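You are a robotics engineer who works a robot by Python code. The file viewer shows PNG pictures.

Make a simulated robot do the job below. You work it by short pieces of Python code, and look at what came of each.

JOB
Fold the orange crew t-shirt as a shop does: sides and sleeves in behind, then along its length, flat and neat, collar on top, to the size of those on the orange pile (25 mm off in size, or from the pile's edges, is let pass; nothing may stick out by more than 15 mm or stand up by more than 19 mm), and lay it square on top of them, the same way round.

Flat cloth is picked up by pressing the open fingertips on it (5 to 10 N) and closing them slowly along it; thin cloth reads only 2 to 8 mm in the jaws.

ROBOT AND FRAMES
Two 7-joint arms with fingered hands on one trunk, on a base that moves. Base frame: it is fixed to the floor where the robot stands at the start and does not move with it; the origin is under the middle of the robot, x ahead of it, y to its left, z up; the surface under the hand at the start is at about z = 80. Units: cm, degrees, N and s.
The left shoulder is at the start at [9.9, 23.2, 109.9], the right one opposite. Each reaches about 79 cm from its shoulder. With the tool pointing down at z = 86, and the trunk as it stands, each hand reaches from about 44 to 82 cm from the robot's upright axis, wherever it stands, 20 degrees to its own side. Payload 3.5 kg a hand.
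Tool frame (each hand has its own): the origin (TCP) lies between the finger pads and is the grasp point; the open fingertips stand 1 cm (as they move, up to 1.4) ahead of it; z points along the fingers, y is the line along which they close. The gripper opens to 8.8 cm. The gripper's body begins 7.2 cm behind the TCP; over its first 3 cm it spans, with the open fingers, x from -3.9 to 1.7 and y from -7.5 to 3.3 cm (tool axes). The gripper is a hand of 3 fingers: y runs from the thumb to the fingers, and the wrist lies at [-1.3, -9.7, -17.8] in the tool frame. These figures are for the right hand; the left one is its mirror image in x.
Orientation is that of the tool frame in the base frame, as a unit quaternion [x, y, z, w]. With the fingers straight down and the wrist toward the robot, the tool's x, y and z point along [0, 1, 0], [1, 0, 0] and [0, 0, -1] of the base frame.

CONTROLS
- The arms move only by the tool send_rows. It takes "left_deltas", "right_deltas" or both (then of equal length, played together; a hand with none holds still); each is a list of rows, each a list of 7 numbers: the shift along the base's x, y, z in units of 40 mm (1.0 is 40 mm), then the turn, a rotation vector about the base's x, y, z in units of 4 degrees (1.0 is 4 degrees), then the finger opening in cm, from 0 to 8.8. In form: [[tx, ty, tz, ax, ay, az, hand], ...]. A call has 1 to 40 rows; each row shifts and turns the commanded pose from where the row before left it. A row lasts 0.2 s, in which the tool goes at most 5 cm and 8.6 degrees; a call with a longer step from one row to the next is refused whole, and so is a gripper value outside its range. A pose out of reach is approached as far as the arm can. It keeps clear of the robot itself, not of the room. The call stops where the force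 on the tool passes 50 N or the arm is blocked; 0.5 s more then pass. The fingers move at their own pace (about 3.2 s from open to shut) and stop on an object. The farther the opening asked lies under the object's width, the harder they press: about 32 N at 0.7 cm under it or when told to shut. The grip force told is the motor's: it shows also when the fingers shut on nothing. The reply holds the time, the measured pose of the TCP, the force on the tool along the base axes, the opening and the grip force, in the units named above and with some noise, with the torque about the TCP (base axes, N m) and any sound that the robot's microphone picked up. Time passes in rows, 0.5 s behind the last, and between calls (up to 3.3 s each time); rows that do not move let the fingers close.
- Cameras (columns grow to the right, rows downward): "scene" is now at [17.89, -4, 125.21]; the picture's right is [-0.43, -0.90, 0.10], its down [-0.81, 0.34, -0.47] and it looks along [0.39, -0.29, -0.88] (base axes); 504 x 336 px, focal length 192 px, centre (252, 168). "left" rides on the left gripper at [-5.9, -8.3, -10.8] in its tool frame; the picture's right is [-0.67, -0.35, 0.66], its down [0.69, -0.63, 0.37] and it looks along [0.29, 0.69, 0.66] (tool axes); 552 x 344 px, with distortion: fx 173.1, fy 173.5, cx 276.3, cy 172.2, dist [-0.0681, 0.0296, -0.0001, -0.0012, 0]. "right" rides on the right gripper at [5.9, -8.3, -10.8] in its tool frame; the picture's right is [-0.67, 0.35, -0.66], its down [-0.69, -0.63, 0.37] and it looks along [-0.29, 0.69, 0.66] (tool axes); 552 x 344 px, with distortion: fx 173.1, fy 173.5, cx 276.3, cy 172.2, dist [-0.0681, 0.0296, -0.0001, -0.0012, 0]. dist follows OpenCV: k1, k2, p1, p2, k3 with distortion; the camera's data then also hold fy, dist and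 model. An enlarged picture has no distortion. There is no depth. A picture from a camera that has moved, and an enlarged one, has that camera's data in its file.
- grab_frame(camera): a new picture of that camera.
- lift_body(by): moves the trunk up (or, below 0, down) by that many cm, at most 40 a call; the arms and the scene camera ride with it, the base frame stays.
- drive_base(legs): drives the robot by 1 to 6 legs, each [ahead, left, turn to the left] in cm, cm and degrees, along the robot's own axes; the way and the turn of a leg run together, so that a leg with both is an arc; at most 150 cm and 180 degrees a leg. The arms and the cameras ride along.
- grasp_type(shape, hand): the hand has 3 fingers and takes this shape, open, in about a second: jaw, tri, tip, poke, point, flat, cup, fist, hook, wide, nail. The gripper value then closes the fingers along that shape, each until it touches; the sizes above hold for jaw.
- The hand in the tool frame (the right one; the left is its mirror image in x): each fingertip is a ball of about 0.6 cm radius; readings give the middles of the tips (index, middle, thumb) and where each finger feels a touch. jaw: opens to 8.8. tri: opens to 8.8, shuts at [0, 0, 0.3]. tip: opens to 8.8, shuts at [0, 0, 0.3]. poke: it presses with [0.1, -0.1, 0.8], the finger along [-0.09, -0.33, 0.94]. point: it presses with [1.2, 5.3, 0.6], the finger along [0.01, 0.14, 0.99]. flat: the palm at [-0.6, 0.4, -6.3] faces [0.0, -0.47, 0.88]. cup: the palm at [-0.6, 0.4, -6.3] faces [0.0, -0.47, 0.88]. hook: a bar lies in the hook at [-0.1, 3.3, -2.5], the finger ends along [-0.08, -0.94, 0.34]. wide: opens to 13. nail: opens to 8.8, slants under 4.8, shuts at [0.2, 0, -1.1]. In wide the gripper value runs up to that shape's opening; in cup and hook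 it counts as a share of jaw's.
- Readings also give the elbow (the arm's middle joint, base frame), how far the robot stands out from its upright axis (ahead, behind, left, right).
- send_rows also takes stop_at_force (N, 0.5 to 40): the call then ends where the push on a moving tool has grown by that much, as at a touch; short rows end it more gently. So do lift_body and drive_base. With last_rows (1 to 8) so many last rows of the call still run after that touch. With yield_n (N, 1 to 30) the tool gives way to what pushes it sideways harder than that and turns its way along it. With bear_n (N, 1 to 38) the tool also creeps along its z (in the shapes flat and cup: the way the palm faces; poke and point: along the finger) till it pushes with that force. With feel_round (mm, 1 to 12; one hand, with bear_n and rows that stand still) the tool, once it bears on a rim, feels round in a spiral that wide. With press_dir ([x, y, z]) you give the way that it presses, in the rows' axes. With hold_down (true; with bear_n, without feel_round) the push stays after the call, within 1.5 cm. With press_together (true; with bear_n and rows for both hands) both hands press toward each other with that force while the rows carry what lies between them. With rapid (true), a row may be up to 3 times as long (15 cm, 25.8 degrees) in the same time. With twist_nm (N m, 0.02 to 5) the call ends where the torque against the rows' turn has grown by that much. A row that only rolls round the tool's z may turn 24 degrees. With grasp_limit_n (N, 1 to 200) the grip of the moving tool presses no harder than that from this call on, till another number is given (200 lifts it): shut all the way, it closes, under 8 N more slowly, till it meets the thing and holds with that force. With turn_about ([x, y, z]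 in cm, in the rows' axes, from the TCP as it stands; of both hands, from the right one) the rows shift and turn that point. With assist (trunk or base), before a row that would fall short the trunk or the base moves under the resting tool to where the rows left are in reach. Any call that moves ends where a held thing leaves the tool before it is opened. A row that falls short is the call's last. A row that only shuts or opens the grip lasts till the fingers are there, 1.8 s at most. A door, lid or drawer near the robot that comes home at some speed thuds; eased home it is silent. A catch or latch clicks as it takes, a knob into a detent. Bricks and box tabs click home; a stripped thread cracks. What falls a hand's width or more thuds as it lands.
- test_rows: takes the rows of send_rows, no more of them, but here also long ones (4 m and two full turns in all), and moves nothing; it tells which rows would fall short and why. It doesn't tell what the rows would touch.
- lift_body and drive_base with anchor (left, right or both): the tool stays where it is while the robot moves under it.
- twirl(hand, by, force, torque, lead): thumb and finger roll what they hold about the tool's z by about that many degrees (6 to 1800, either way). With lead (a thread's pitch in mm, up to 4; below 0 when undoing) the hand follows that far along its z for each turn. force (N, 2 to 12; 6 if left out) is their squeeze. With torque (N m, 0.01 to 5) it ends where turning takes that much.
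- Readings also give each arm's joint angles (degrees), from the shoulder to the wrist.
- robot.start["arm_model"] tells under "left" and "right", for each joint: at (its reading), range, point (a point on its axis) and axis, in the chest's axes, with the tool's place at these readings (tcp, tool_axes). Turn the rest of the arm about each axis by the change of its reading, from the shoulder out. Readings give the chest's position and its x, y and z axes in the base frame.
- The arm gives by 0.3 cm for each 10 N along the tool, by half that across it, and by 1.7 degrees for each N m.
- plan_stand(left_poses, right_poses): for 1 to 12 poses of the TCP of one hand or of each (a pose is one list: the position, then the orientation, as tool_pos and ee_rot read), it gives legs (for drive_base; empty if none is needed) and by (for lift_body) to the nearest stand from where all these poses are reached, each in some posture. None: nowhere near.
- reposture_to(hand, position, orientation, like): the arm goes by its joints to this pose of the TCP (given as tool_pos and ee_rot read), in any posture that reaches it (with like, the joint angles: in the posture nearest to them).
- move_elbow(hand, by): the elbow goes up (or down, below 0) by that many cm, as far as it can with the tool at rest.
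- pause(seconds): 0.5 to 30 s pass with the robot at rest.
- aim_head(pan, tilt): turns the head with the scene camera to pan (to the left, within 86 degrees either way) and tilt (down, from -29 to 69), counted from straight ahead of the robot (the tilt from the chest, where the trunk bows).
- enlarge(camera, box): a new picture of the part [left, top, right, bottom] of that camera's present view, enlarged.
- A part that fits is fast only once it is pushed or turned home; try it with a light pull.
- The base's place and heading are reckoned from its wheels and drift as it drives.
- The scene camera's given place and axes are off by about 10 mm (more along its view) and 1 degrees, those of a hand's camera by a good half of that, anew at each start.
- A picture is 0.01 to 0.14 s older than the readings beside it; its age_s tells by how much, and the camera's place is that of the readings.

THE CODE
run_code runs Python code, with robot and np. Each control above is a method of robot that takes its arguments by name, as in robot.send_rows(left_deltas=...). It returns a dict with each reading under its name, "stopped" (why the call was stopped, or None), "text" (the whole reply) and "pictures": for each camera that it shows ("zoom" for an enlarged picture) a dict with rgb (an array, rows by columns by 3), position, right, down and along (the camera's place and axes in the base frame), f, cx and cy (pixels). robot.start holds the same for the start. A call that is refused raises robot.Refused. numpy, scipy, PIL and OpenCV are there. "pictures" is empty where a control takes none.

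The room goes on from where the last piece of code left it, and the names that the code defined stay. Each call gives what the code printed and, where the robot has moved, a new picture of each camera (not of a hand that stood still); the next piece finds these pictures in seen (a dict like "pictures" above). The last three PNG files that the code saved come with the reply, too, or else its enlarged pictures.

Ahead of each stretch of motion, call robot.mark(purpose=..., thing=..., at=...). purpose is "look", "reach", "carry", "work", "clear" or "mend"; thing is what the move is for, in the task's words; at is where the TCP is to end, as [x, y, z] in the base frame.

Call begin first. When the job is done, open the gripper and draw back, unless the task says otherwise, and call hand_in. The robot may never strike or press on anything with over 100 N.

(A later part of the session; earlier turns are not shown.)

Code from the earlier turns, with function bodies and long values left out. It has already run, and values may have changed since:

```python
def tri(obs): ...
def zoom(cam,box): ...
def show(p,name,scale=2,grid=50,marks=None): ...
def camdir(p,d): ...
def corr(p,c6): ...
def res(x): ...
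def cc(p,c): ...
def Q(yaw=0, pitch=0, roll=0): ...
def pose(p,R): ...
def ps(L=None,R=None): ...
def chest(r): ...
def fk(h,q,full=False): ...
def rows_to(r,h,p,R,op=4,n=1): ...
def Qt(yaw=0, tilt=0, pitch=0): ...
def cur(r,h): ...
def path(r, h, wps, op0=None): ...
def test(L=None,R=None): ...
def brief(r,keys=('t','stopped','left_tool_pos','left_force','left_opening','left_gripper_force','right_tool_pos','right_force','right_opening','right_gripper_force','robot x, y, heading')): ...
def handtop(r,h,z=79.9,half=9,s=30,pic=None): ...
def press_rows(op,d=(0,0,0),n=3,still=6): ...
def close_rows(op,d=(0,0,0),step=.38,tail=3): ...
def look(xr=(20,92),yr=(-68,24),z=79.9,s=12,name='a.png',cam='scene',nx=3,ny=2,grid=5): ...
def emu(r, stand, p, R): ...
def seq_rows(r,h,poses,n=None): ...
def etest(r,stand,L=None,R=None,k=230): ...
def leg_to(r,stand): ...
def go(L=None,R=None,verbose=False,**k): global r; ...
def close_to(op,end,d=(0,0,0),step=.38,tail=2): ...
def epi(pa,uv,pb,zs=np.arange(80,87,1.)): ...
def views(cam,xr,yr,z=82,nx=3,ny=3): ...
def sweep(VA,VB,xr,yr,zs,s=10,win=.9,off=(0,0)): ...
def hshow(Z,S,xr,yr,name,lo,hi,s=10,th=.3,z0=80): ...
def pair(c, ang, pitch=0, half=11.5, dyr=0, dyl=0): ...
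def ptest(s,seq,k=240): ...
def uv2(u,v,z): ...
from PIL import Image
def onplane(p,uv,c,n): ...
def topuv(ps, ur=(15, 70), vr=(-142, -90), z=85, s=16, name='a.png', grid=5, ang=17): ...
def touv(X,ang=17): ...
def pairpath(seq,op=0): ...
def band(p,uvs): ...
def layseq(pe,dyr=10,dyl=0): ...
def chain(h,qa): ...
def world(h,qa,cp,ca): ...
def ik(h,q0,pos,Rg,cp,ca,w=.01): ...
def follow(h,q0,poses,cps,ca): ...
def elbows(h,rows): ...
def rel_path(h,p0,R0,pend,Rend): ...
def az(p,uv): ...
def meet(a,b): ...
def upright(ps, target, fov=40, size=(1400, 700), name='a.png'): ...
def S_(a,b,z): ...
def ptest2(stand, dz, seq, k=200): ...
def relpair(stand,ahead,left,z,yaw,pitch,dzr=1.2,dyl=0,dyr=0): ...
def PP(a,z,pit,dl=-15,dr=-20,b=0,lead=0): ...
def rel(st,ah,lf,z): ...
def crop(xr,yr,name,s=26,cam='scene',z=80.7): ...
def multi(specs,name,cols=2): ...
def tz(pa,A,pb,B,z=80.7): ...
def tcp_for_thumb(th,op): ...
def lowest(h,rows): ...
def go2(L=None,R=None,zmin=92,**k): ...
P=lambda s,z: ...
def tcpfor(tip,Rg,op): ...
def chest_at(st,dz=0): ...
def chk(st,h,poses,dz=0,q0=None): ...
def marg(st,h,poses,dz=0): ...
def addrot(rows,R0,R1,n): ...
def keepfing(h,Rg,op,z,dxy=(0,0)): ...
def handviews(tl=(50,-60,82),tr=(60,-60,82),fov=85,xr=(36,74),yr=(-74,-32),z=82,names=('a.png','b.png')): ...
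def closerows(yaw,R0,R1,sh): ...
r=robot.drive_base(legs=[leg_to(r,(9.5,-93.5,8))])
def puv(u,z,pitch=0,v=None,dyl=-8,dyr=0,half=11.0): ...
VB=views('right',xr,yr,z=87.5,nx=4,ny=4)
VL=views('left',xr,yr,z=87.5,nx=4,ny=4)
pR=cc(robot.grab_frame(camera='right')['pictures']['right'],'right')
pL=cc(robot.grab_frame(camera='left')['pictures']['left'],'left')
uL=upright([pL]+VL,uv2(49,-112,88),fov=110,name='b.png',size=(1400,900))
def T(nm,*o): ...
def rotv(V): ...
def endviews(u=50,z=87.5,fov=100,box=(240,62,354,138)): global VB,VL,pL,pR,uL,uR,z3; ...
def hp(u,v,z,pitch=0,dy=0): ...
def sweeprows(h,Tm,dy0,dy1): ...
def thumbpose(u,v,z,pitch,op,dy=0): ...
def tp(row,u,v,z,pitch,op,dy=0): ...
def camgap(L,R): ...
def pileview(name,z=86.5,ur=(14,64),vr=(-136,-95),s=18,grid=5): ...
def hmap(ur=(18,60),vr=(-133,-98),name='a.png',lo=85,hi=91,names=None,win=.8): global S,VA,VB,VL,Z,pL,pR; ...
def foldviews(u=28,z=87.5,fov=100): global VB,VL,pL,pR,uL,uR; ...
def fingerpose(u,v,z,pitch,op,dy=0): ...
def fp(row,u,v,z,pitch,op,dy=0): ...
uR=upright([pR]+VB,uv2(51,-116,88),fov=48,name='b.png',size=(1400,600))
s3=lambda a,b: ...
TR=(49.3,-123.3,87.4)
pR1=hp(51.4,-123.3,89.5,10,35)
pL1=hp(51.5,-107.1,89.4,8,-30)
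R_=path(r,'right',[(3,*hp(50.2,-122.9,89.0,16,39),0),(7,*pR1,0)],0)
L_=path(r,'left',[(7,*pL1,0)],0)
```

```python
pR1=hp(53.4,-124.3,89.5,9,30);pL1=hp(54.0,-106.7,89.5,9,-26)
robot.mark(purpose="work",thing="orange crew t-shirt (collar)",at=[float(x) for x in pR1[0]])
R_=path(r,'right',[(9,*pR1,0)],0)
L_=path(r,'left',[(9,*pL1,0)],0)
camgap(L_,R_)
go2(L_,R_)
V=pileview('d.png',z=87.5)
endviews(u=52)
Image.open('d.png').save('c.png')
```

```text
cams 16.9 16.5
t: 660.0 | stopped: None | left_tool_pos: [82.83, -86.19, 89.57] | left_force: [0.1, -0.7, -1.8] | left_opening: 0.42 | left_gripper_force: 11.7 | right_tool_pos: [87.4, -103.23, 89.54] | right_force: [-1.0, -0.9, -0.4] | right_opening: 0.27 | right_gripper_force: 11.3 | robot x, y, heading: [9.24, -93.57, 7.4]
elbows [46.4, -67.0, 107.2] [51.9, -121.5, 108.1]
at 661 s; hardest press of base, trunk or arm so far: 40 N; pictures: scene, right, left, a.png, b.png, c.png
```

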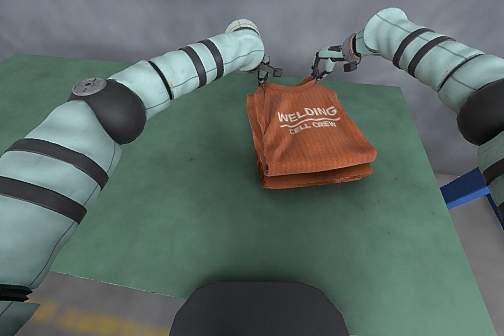

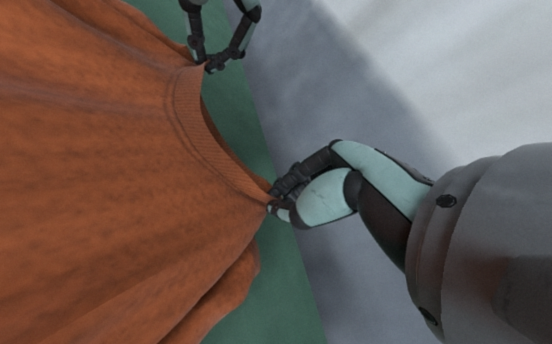

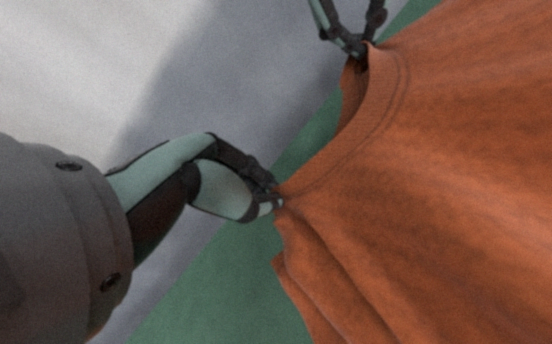

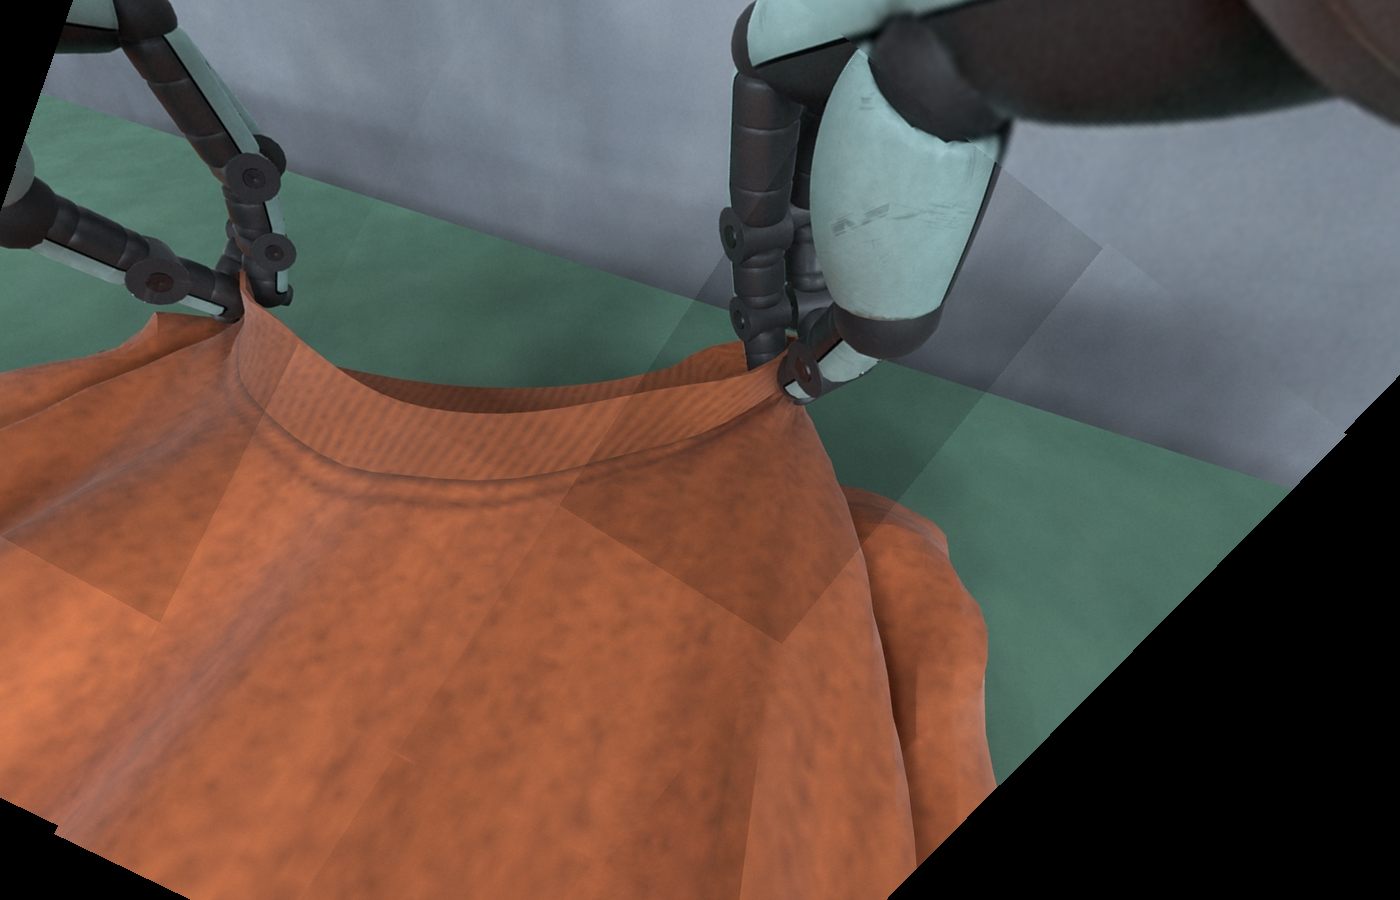

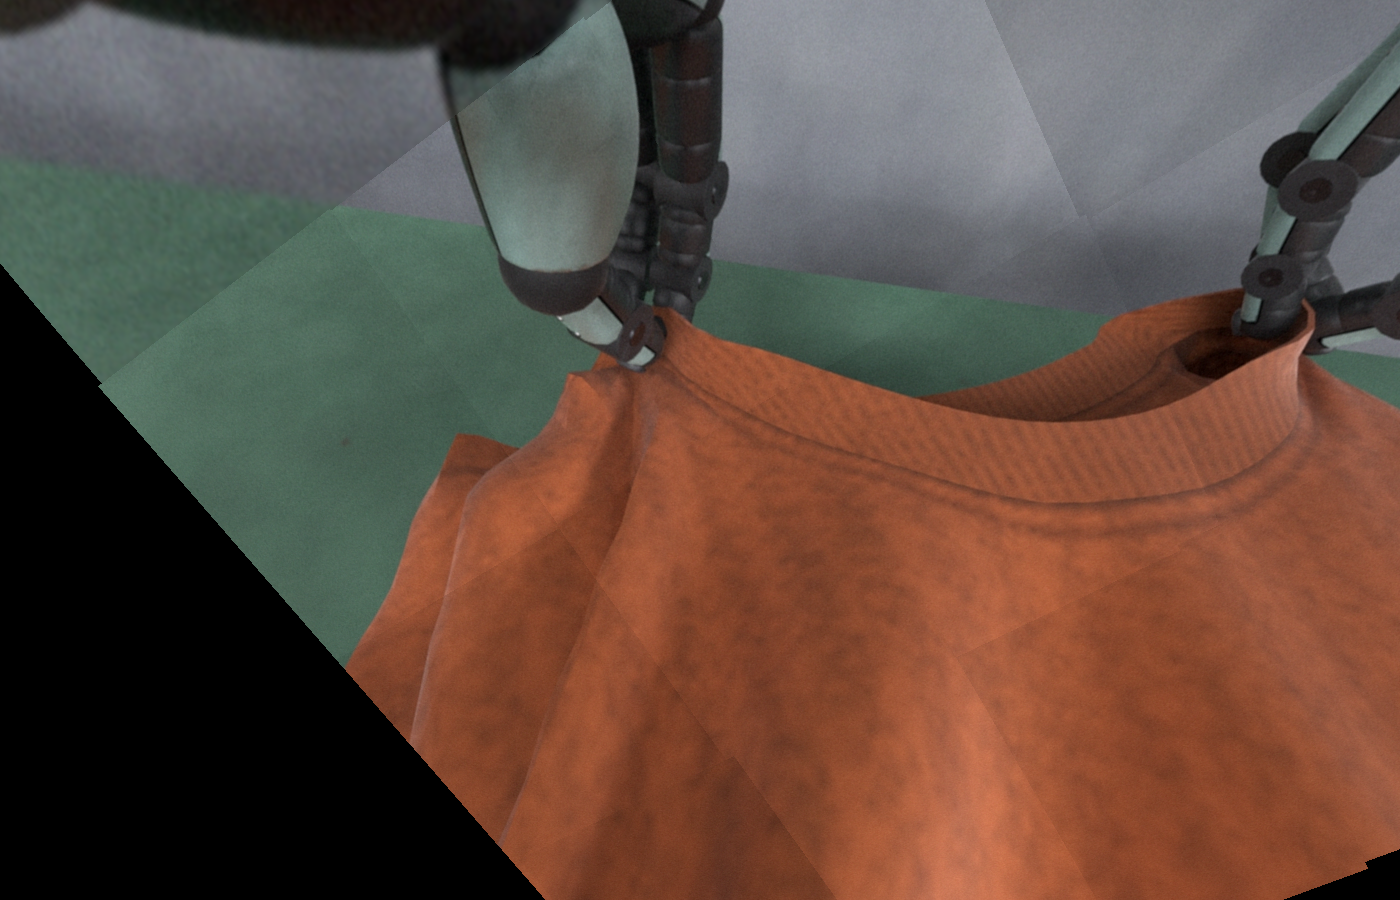

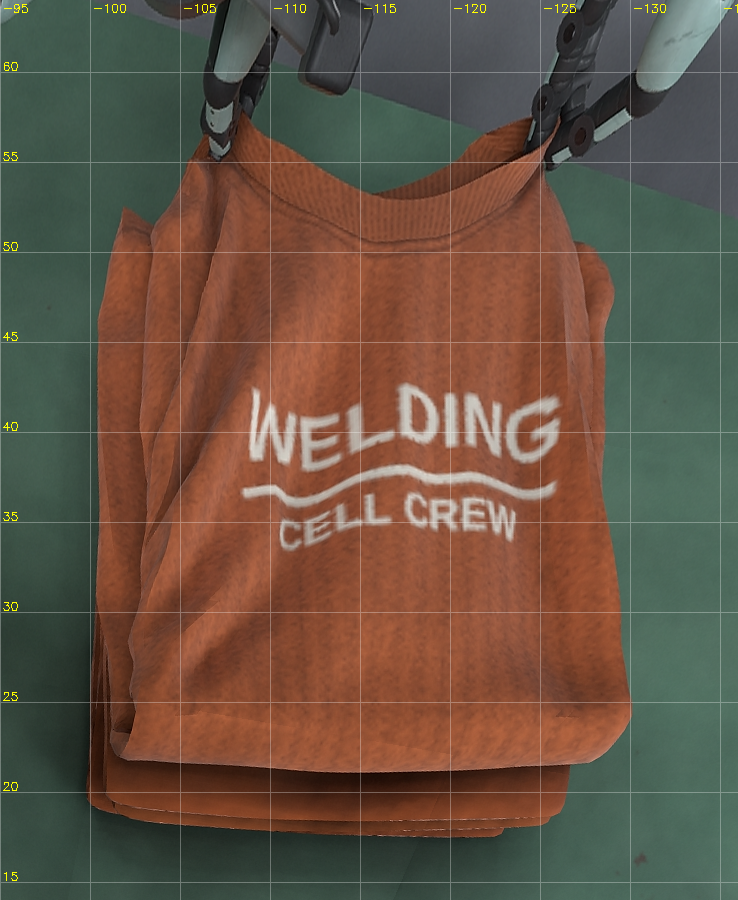

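```python
z3=cc(zoom('scene',(236,60,392,164)),'scene');show(z3,'c.png',3,grid=50)
z4=cc(zoom('scene',(250,125,385,200)),'scene');show(z4,'b.png',3,grid=50)
hmap()
```

```text
at 661 s; hardest press of base, trunk or arm so far: 40 N; pictures: c.png, b.png, a.png
```

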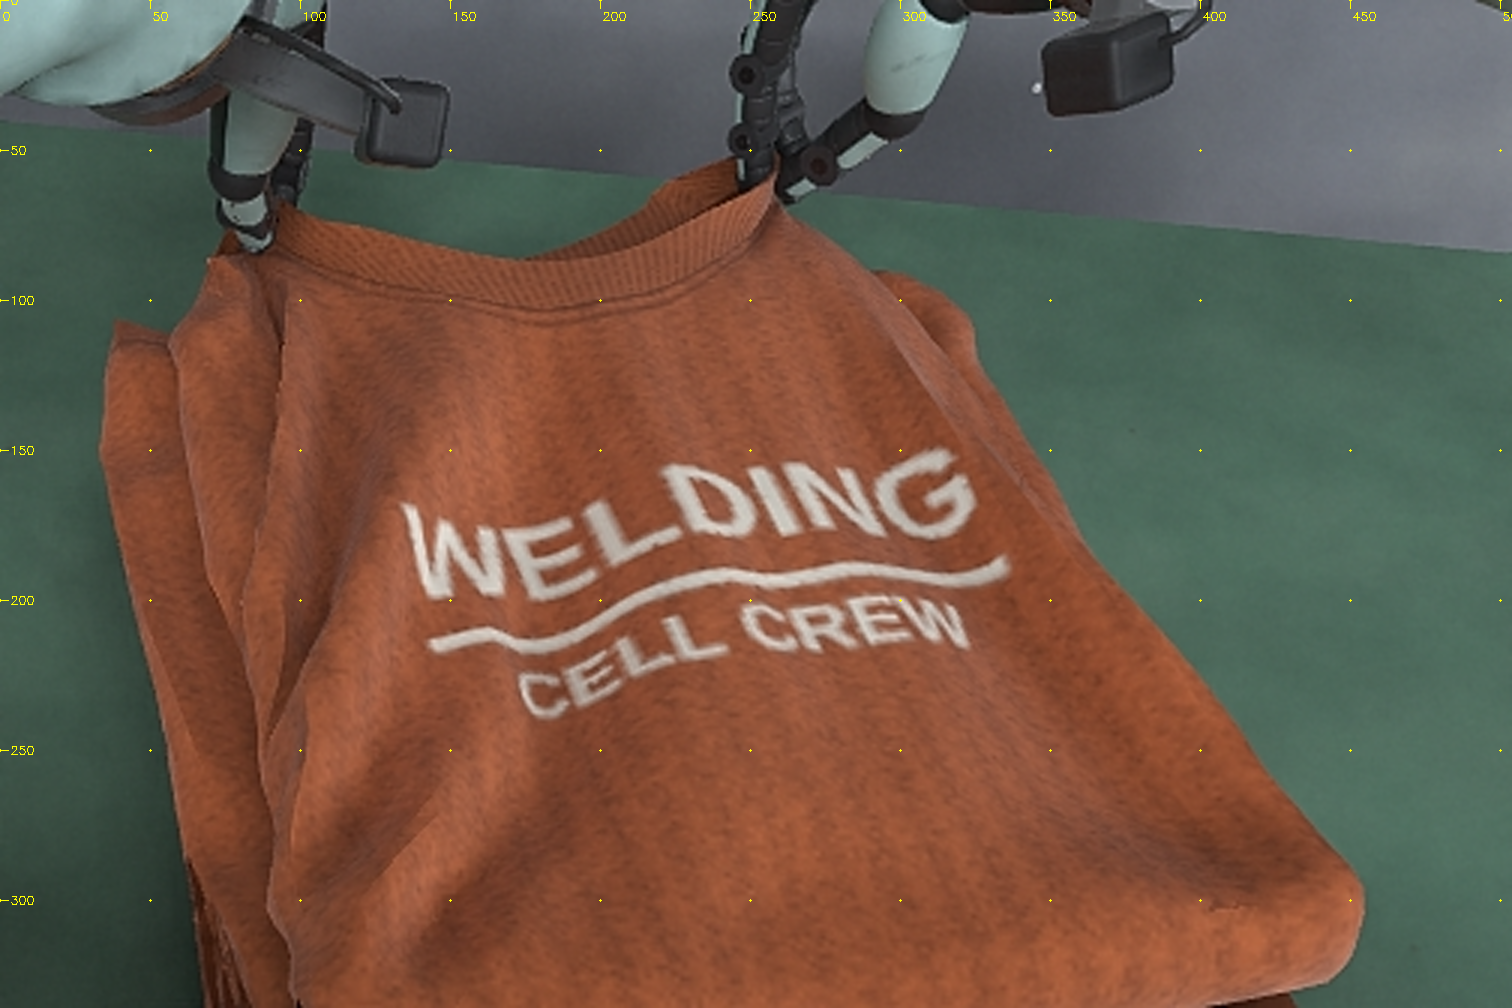

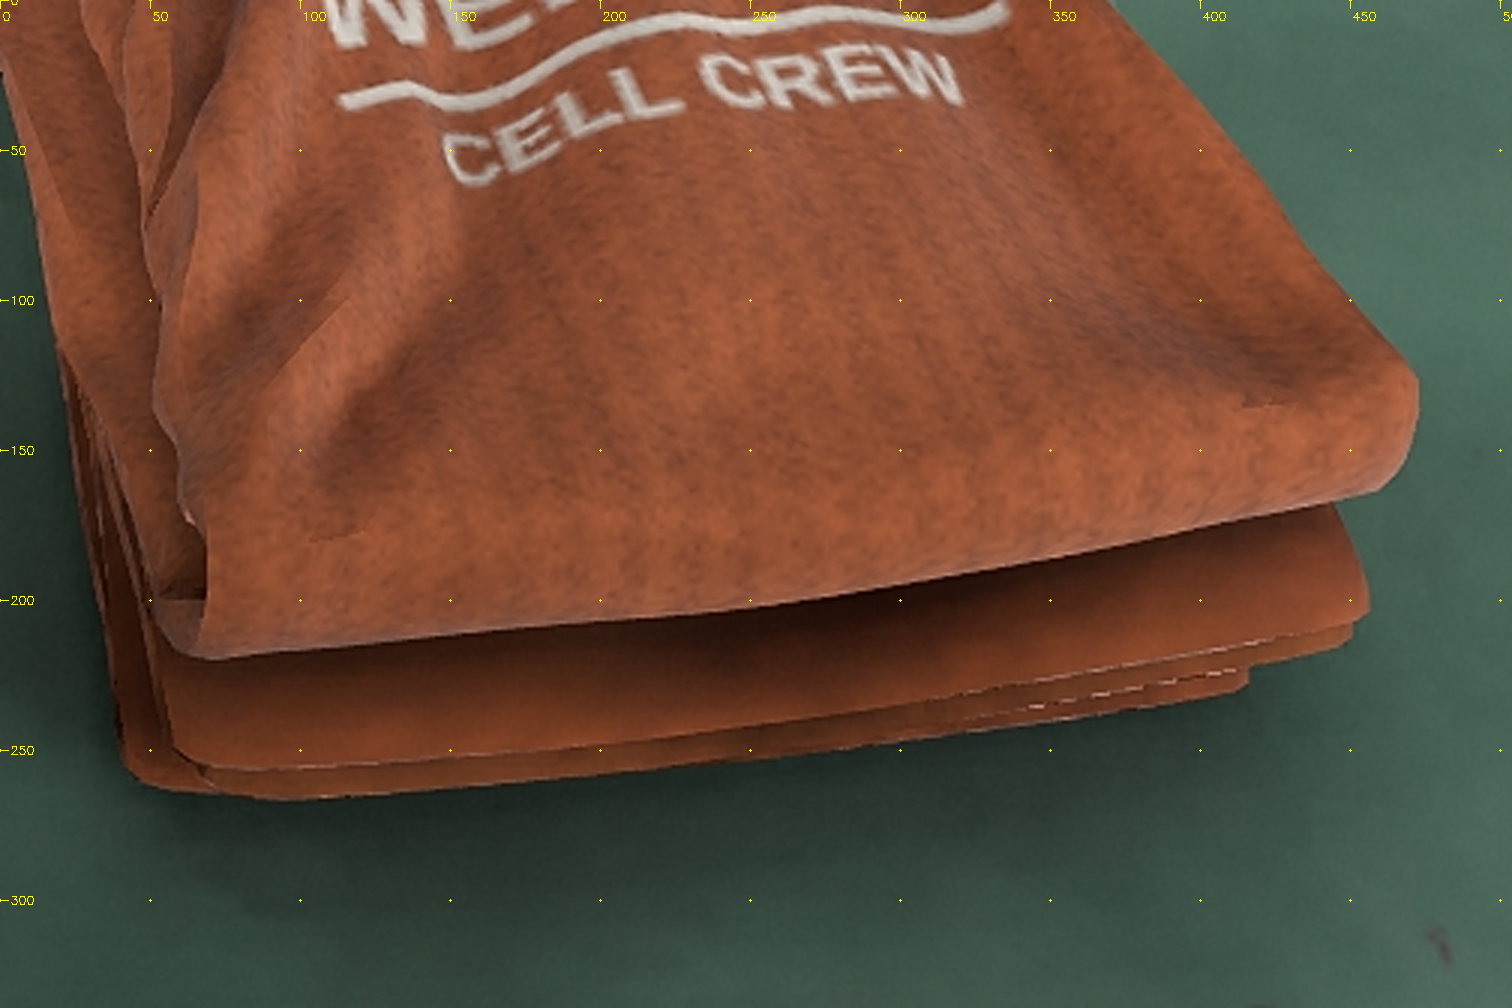

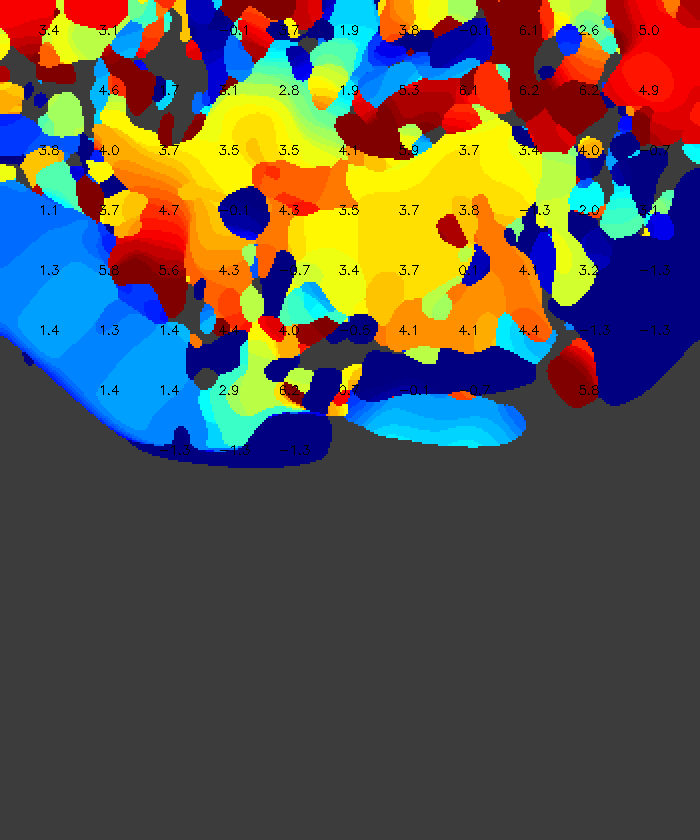

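```python
s3=lambda a,b:(z3,(a/3,b/3))
T('right tip corner',(uL,(1101,326)),s3(657,195))
T('left shoulder pt',(uL,(569,375)),s3(209,258),(uR,(157,313)))
T('left shoulder corner',(uL,(468,495)),s3(170,345))
T('left hem corner',(uL,(458,435)),s3(114,322))
T('right hem corner',(uR,(945,538)),s3(972,322))
T('front neck mid',(uL,(1060,421)),s3(545,260),(uR,(490,413)))
pL2=cc(zoom('left',(190,110,420,254)),'left');show(pL2,'a.png',2,grid=50)
pR2=cc(zoom('right',(150,130,380,274)),'right');show(pR2,'b.png',2,grid=50)
```

```text
right tip corner [  57.4 -122.    86.5] [0.09, 0.09]
left shoulder pt [  53.  -105.    89.1] [0.19, 0.13, 0.06]
left shoulder corner [  49.7 -103.1   88.7] [0.26, 0.26]
left hem corner [  52.8 -101.8   87.4] [0.19, 0.19]
right hem corner [  49.2 -129.    87.2] [1.25, 1.25]
front neck mid [  51.4 -116.3   88.6] [0.33, 0.44, 0.19]
at 661 s; hardest press of base, trunk or arm so far: 40 N; pictures: a.png, b.png
```

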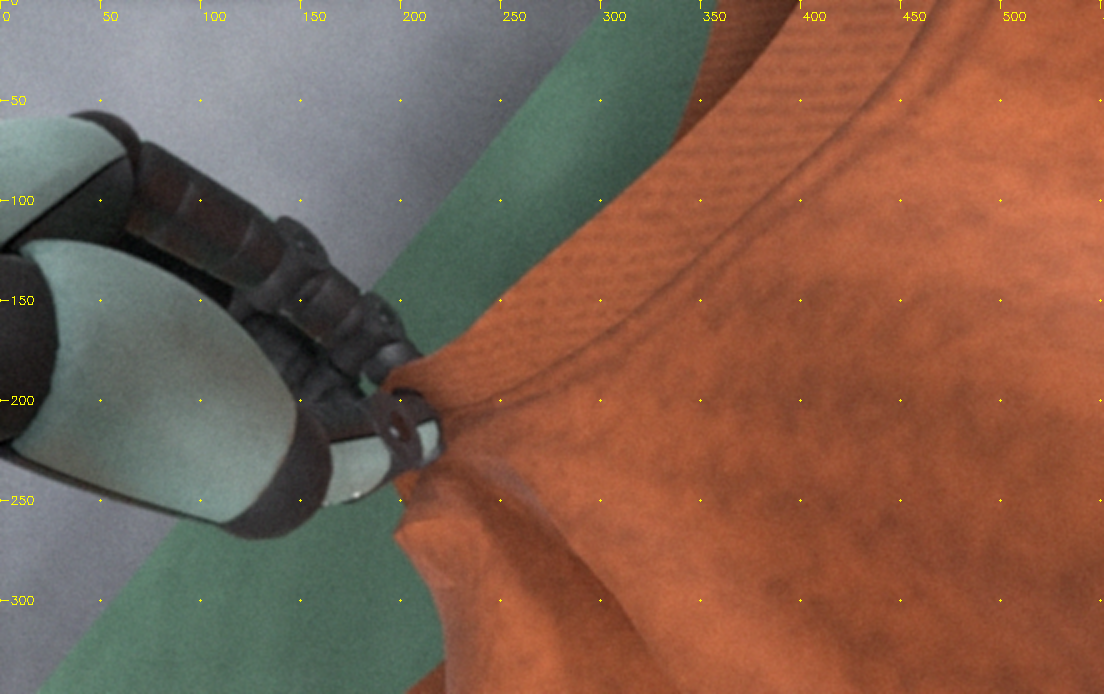

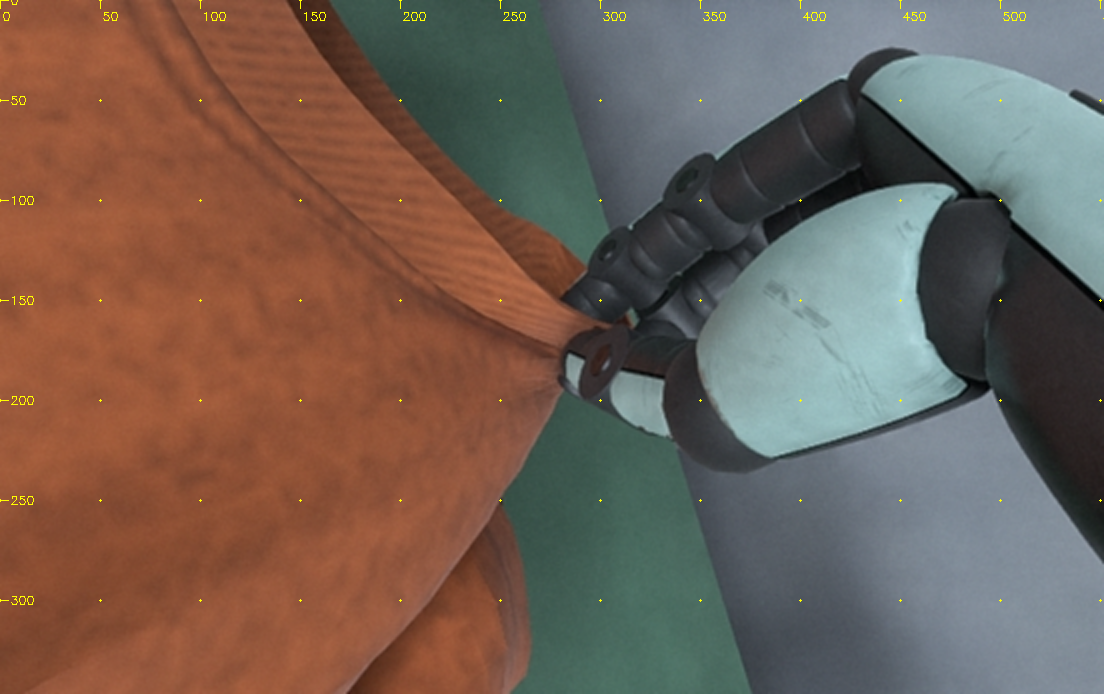

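```python
TL=(53.2,-106.3,88.3);TR=(52.7,-124.4,88.3)
robot.mark(purpose="work",thing="orange crew t-shirt (collar)",at=[float(x) for x in thumbpose(*TR,9,0.3,30)[0]])
L_=path(r,'left',[(5,thumbpose(*TL,9,0.0,-26)[0],Q(17-26,9),0)],0)
R_=path(r,'right',[(5,thumbpose(*TR,9,0.0,30)[0],Q(17+30,9),0)],0)
camgap(L_,R_)
go2(L_,R_)
print(touv(cur(r,'right')[0]),touv(cur(r,'left')[0]))
endviews(u=52)
```

```text
cams 16.5 16.4
t: 662.5 | stopped: None | left_tool_pos: [82.58, -86.18, 88.37] | left_force: [1.0, -0.4, -1.1] | left_opening: 0.42 | left_gripper_force: 12.2 | right_tool_pos: [87.17, -103.09, 88.43] | right_force: [0.9, -0.9, 0.7] | right_opening: 0.27 | right_gripper_force: 12.0 | robot x, y, heading: [9.24, -93.57, 7.4]
elbows [46.4, -66.8, 106.6] [51.9, -121.5, 107.6]
[  53.22048654 -124.07149879   88.43      ] [  53.77505323 -106.55839924   88.37      ]
at 663 s; hardest press of base, trunk or arm so far: 40 N; pictures: scene, right, left, a.png, b.png, c.png
```

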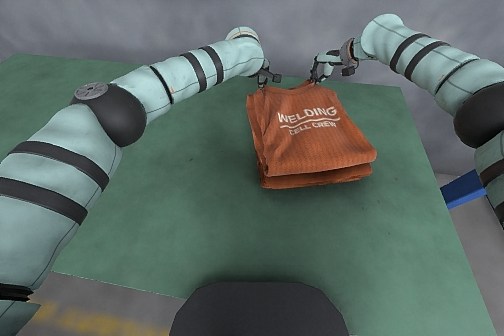

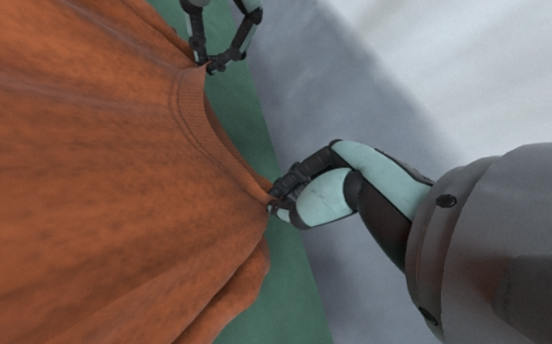

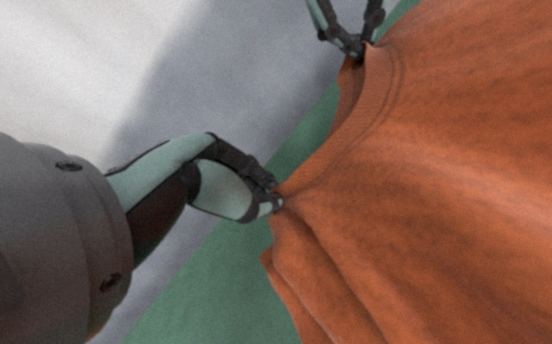

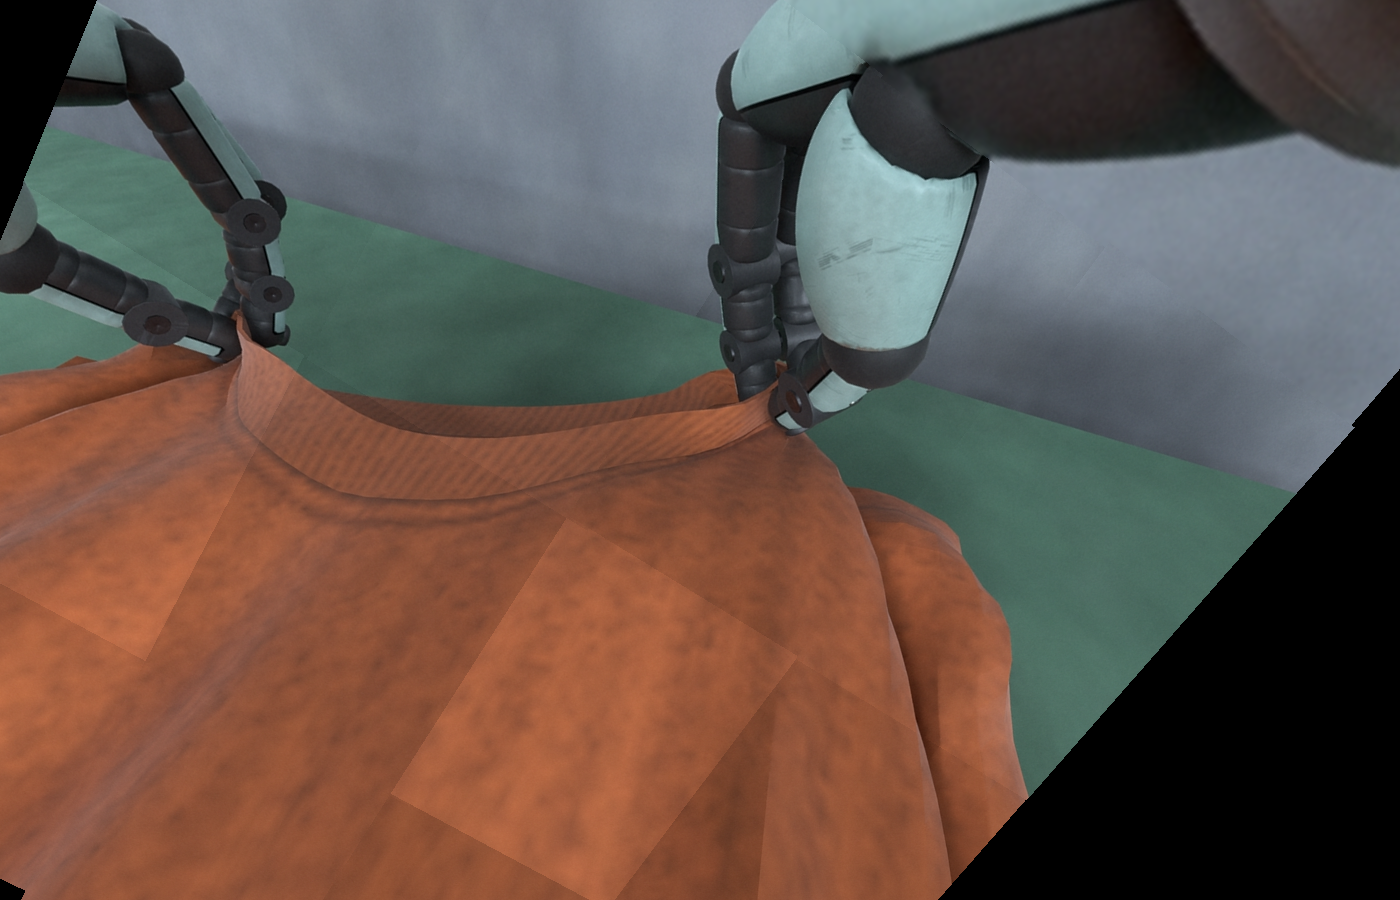

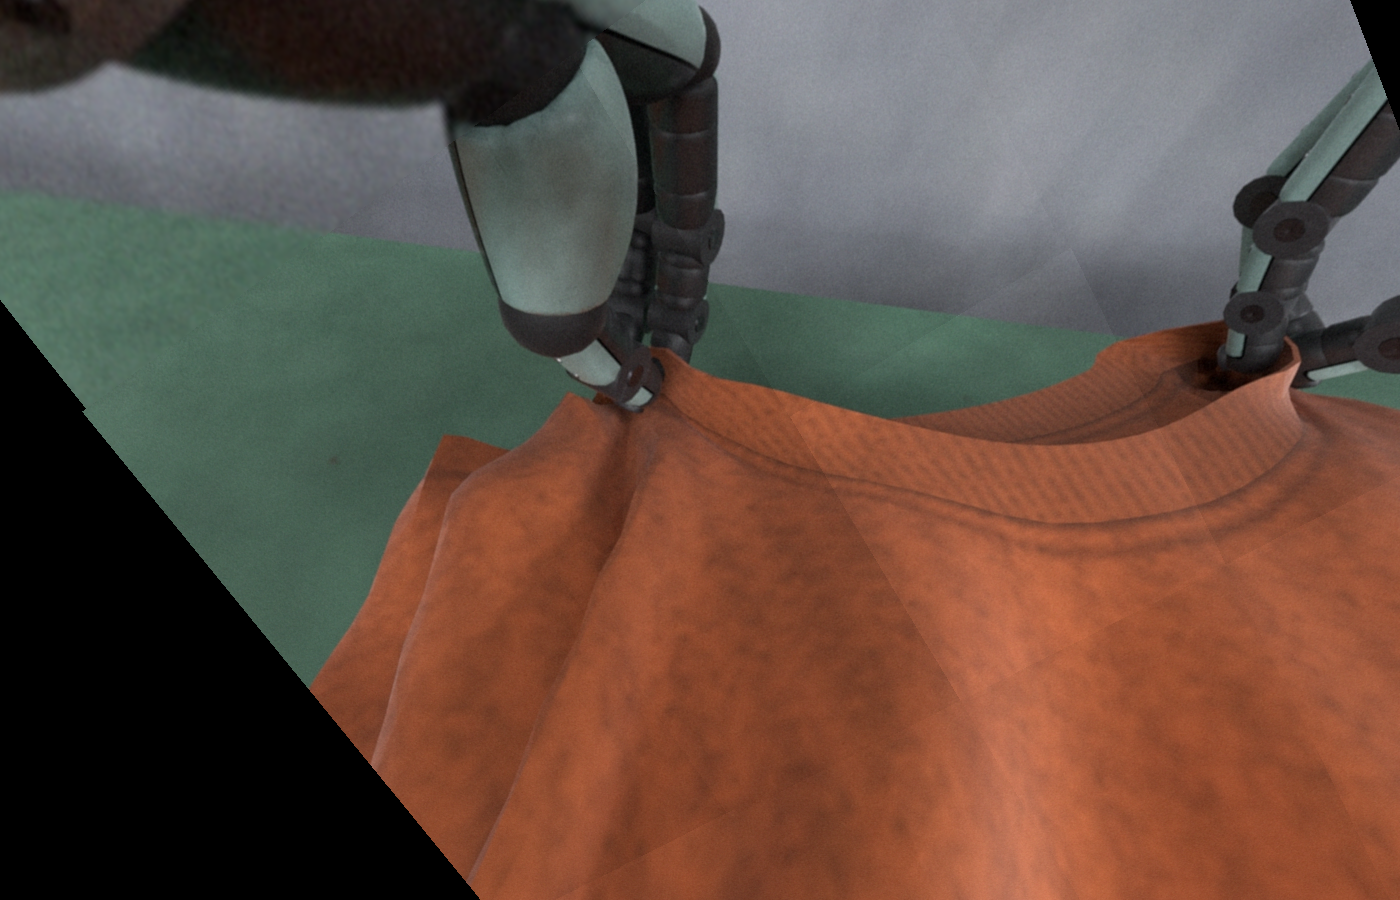

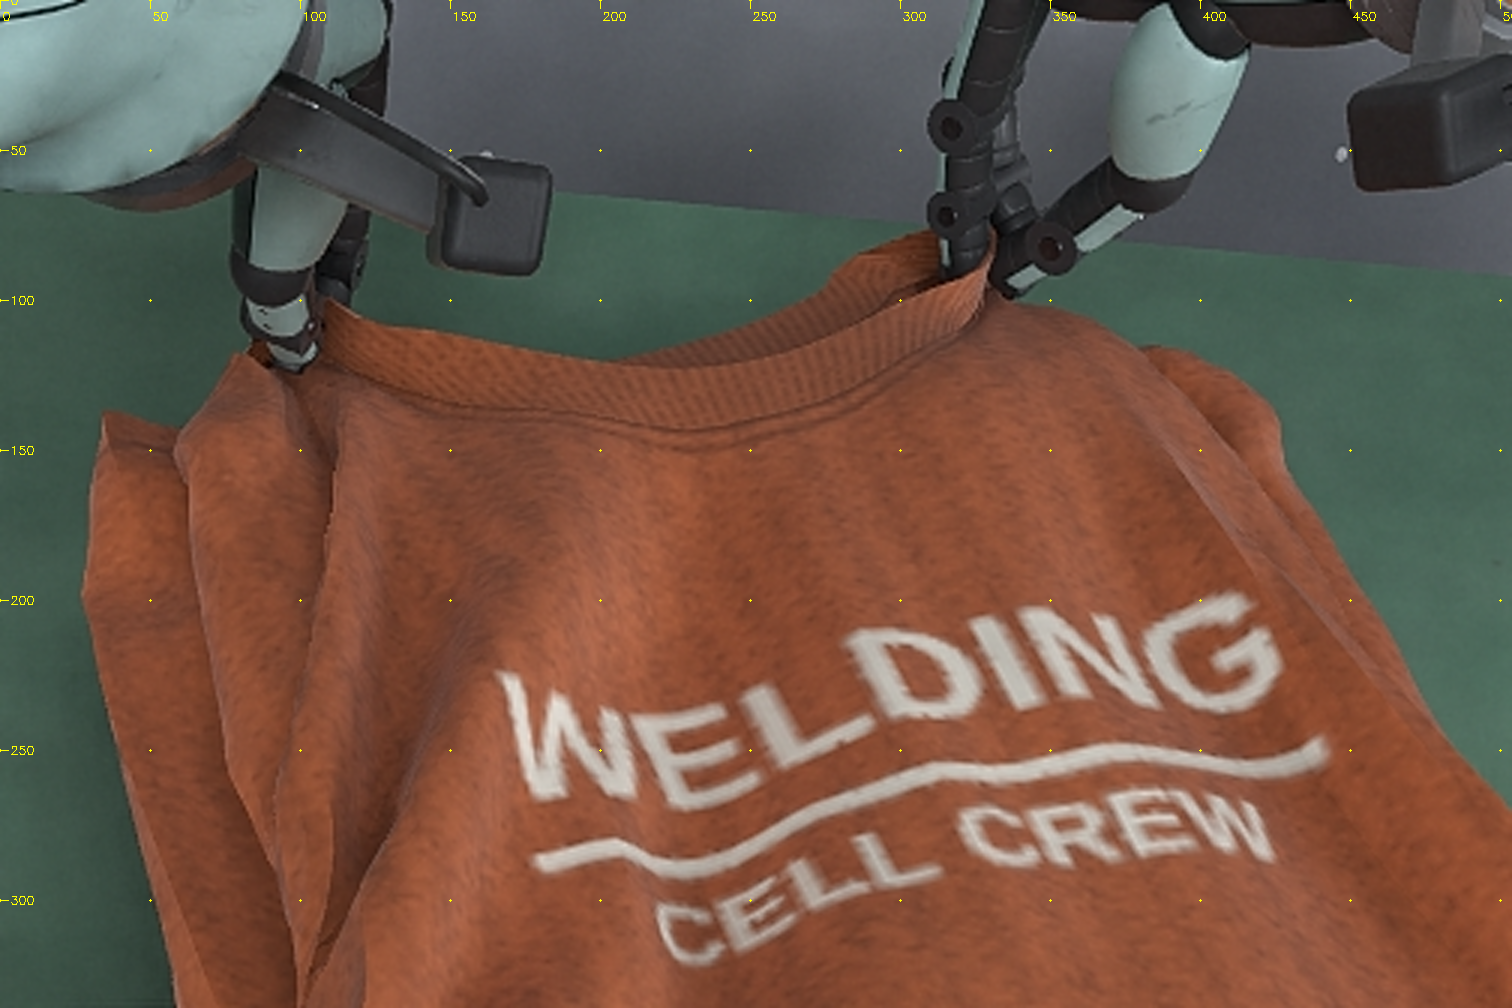

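```python
TL=(53.1,-106.1,88.2);TR=(52.6,-124.6,88.2)
eL=hp(30,-101,100,0,-12);eR=hp(30,-129,100,0,12)
robot.mark(purpose="clear",thing="orange crew t-shirt",at=[float(x) for x in eR[0]])
L_=path(r,'left',[tp(5,*TL,9,2.2,-26),tp(7,TL[0]-.1,TL[1]+.1,88.8,9,2.4,-26),tp(11,TL[0]-.6,TL[1]+.5,92.5,9,2.4,-26)],0.4)
R_=path(r,'right',[tp(5,*TR,9,2.2,30),tp(7,TR[0]-.1,TR[1]-.1,88.8,9,2.4,30),tp(11,TR[0]-.6,TR[1]-.5,92.5,9,2.4,30)],0.4)
camgap(L_,R_)
go2(L_,R_)
V=pileview('d.png',z=87.5)
endviews(u=50)
Image.open('d.png').save('c.png')
```

```text
cams 16.4 15.9
t: 665.2 | stopped: None | left_tool_pos: [82.76, -85.89, 93.0] | left_force: [-1.0, 0.0, -2.6] | left_opening: 2.21 | left_gripper_force: 0.0 | right_tool_pos: [87.49, -103.2, 92.98] | right_force: [-0.2, 1.3, -0.9] | right_opening: 2.42 | right_gripper_force: 0.0 | robot x, y, heading: [9.24, -93.57, 7.4]
elbows [46.5, -66.6, 108.8] [51.9, -121.7, 110.3]
at 665 s; hardest press of base, trunk or arm so far: 40 N; pictures: scene, right, left, a.png, b.png, c.png
```

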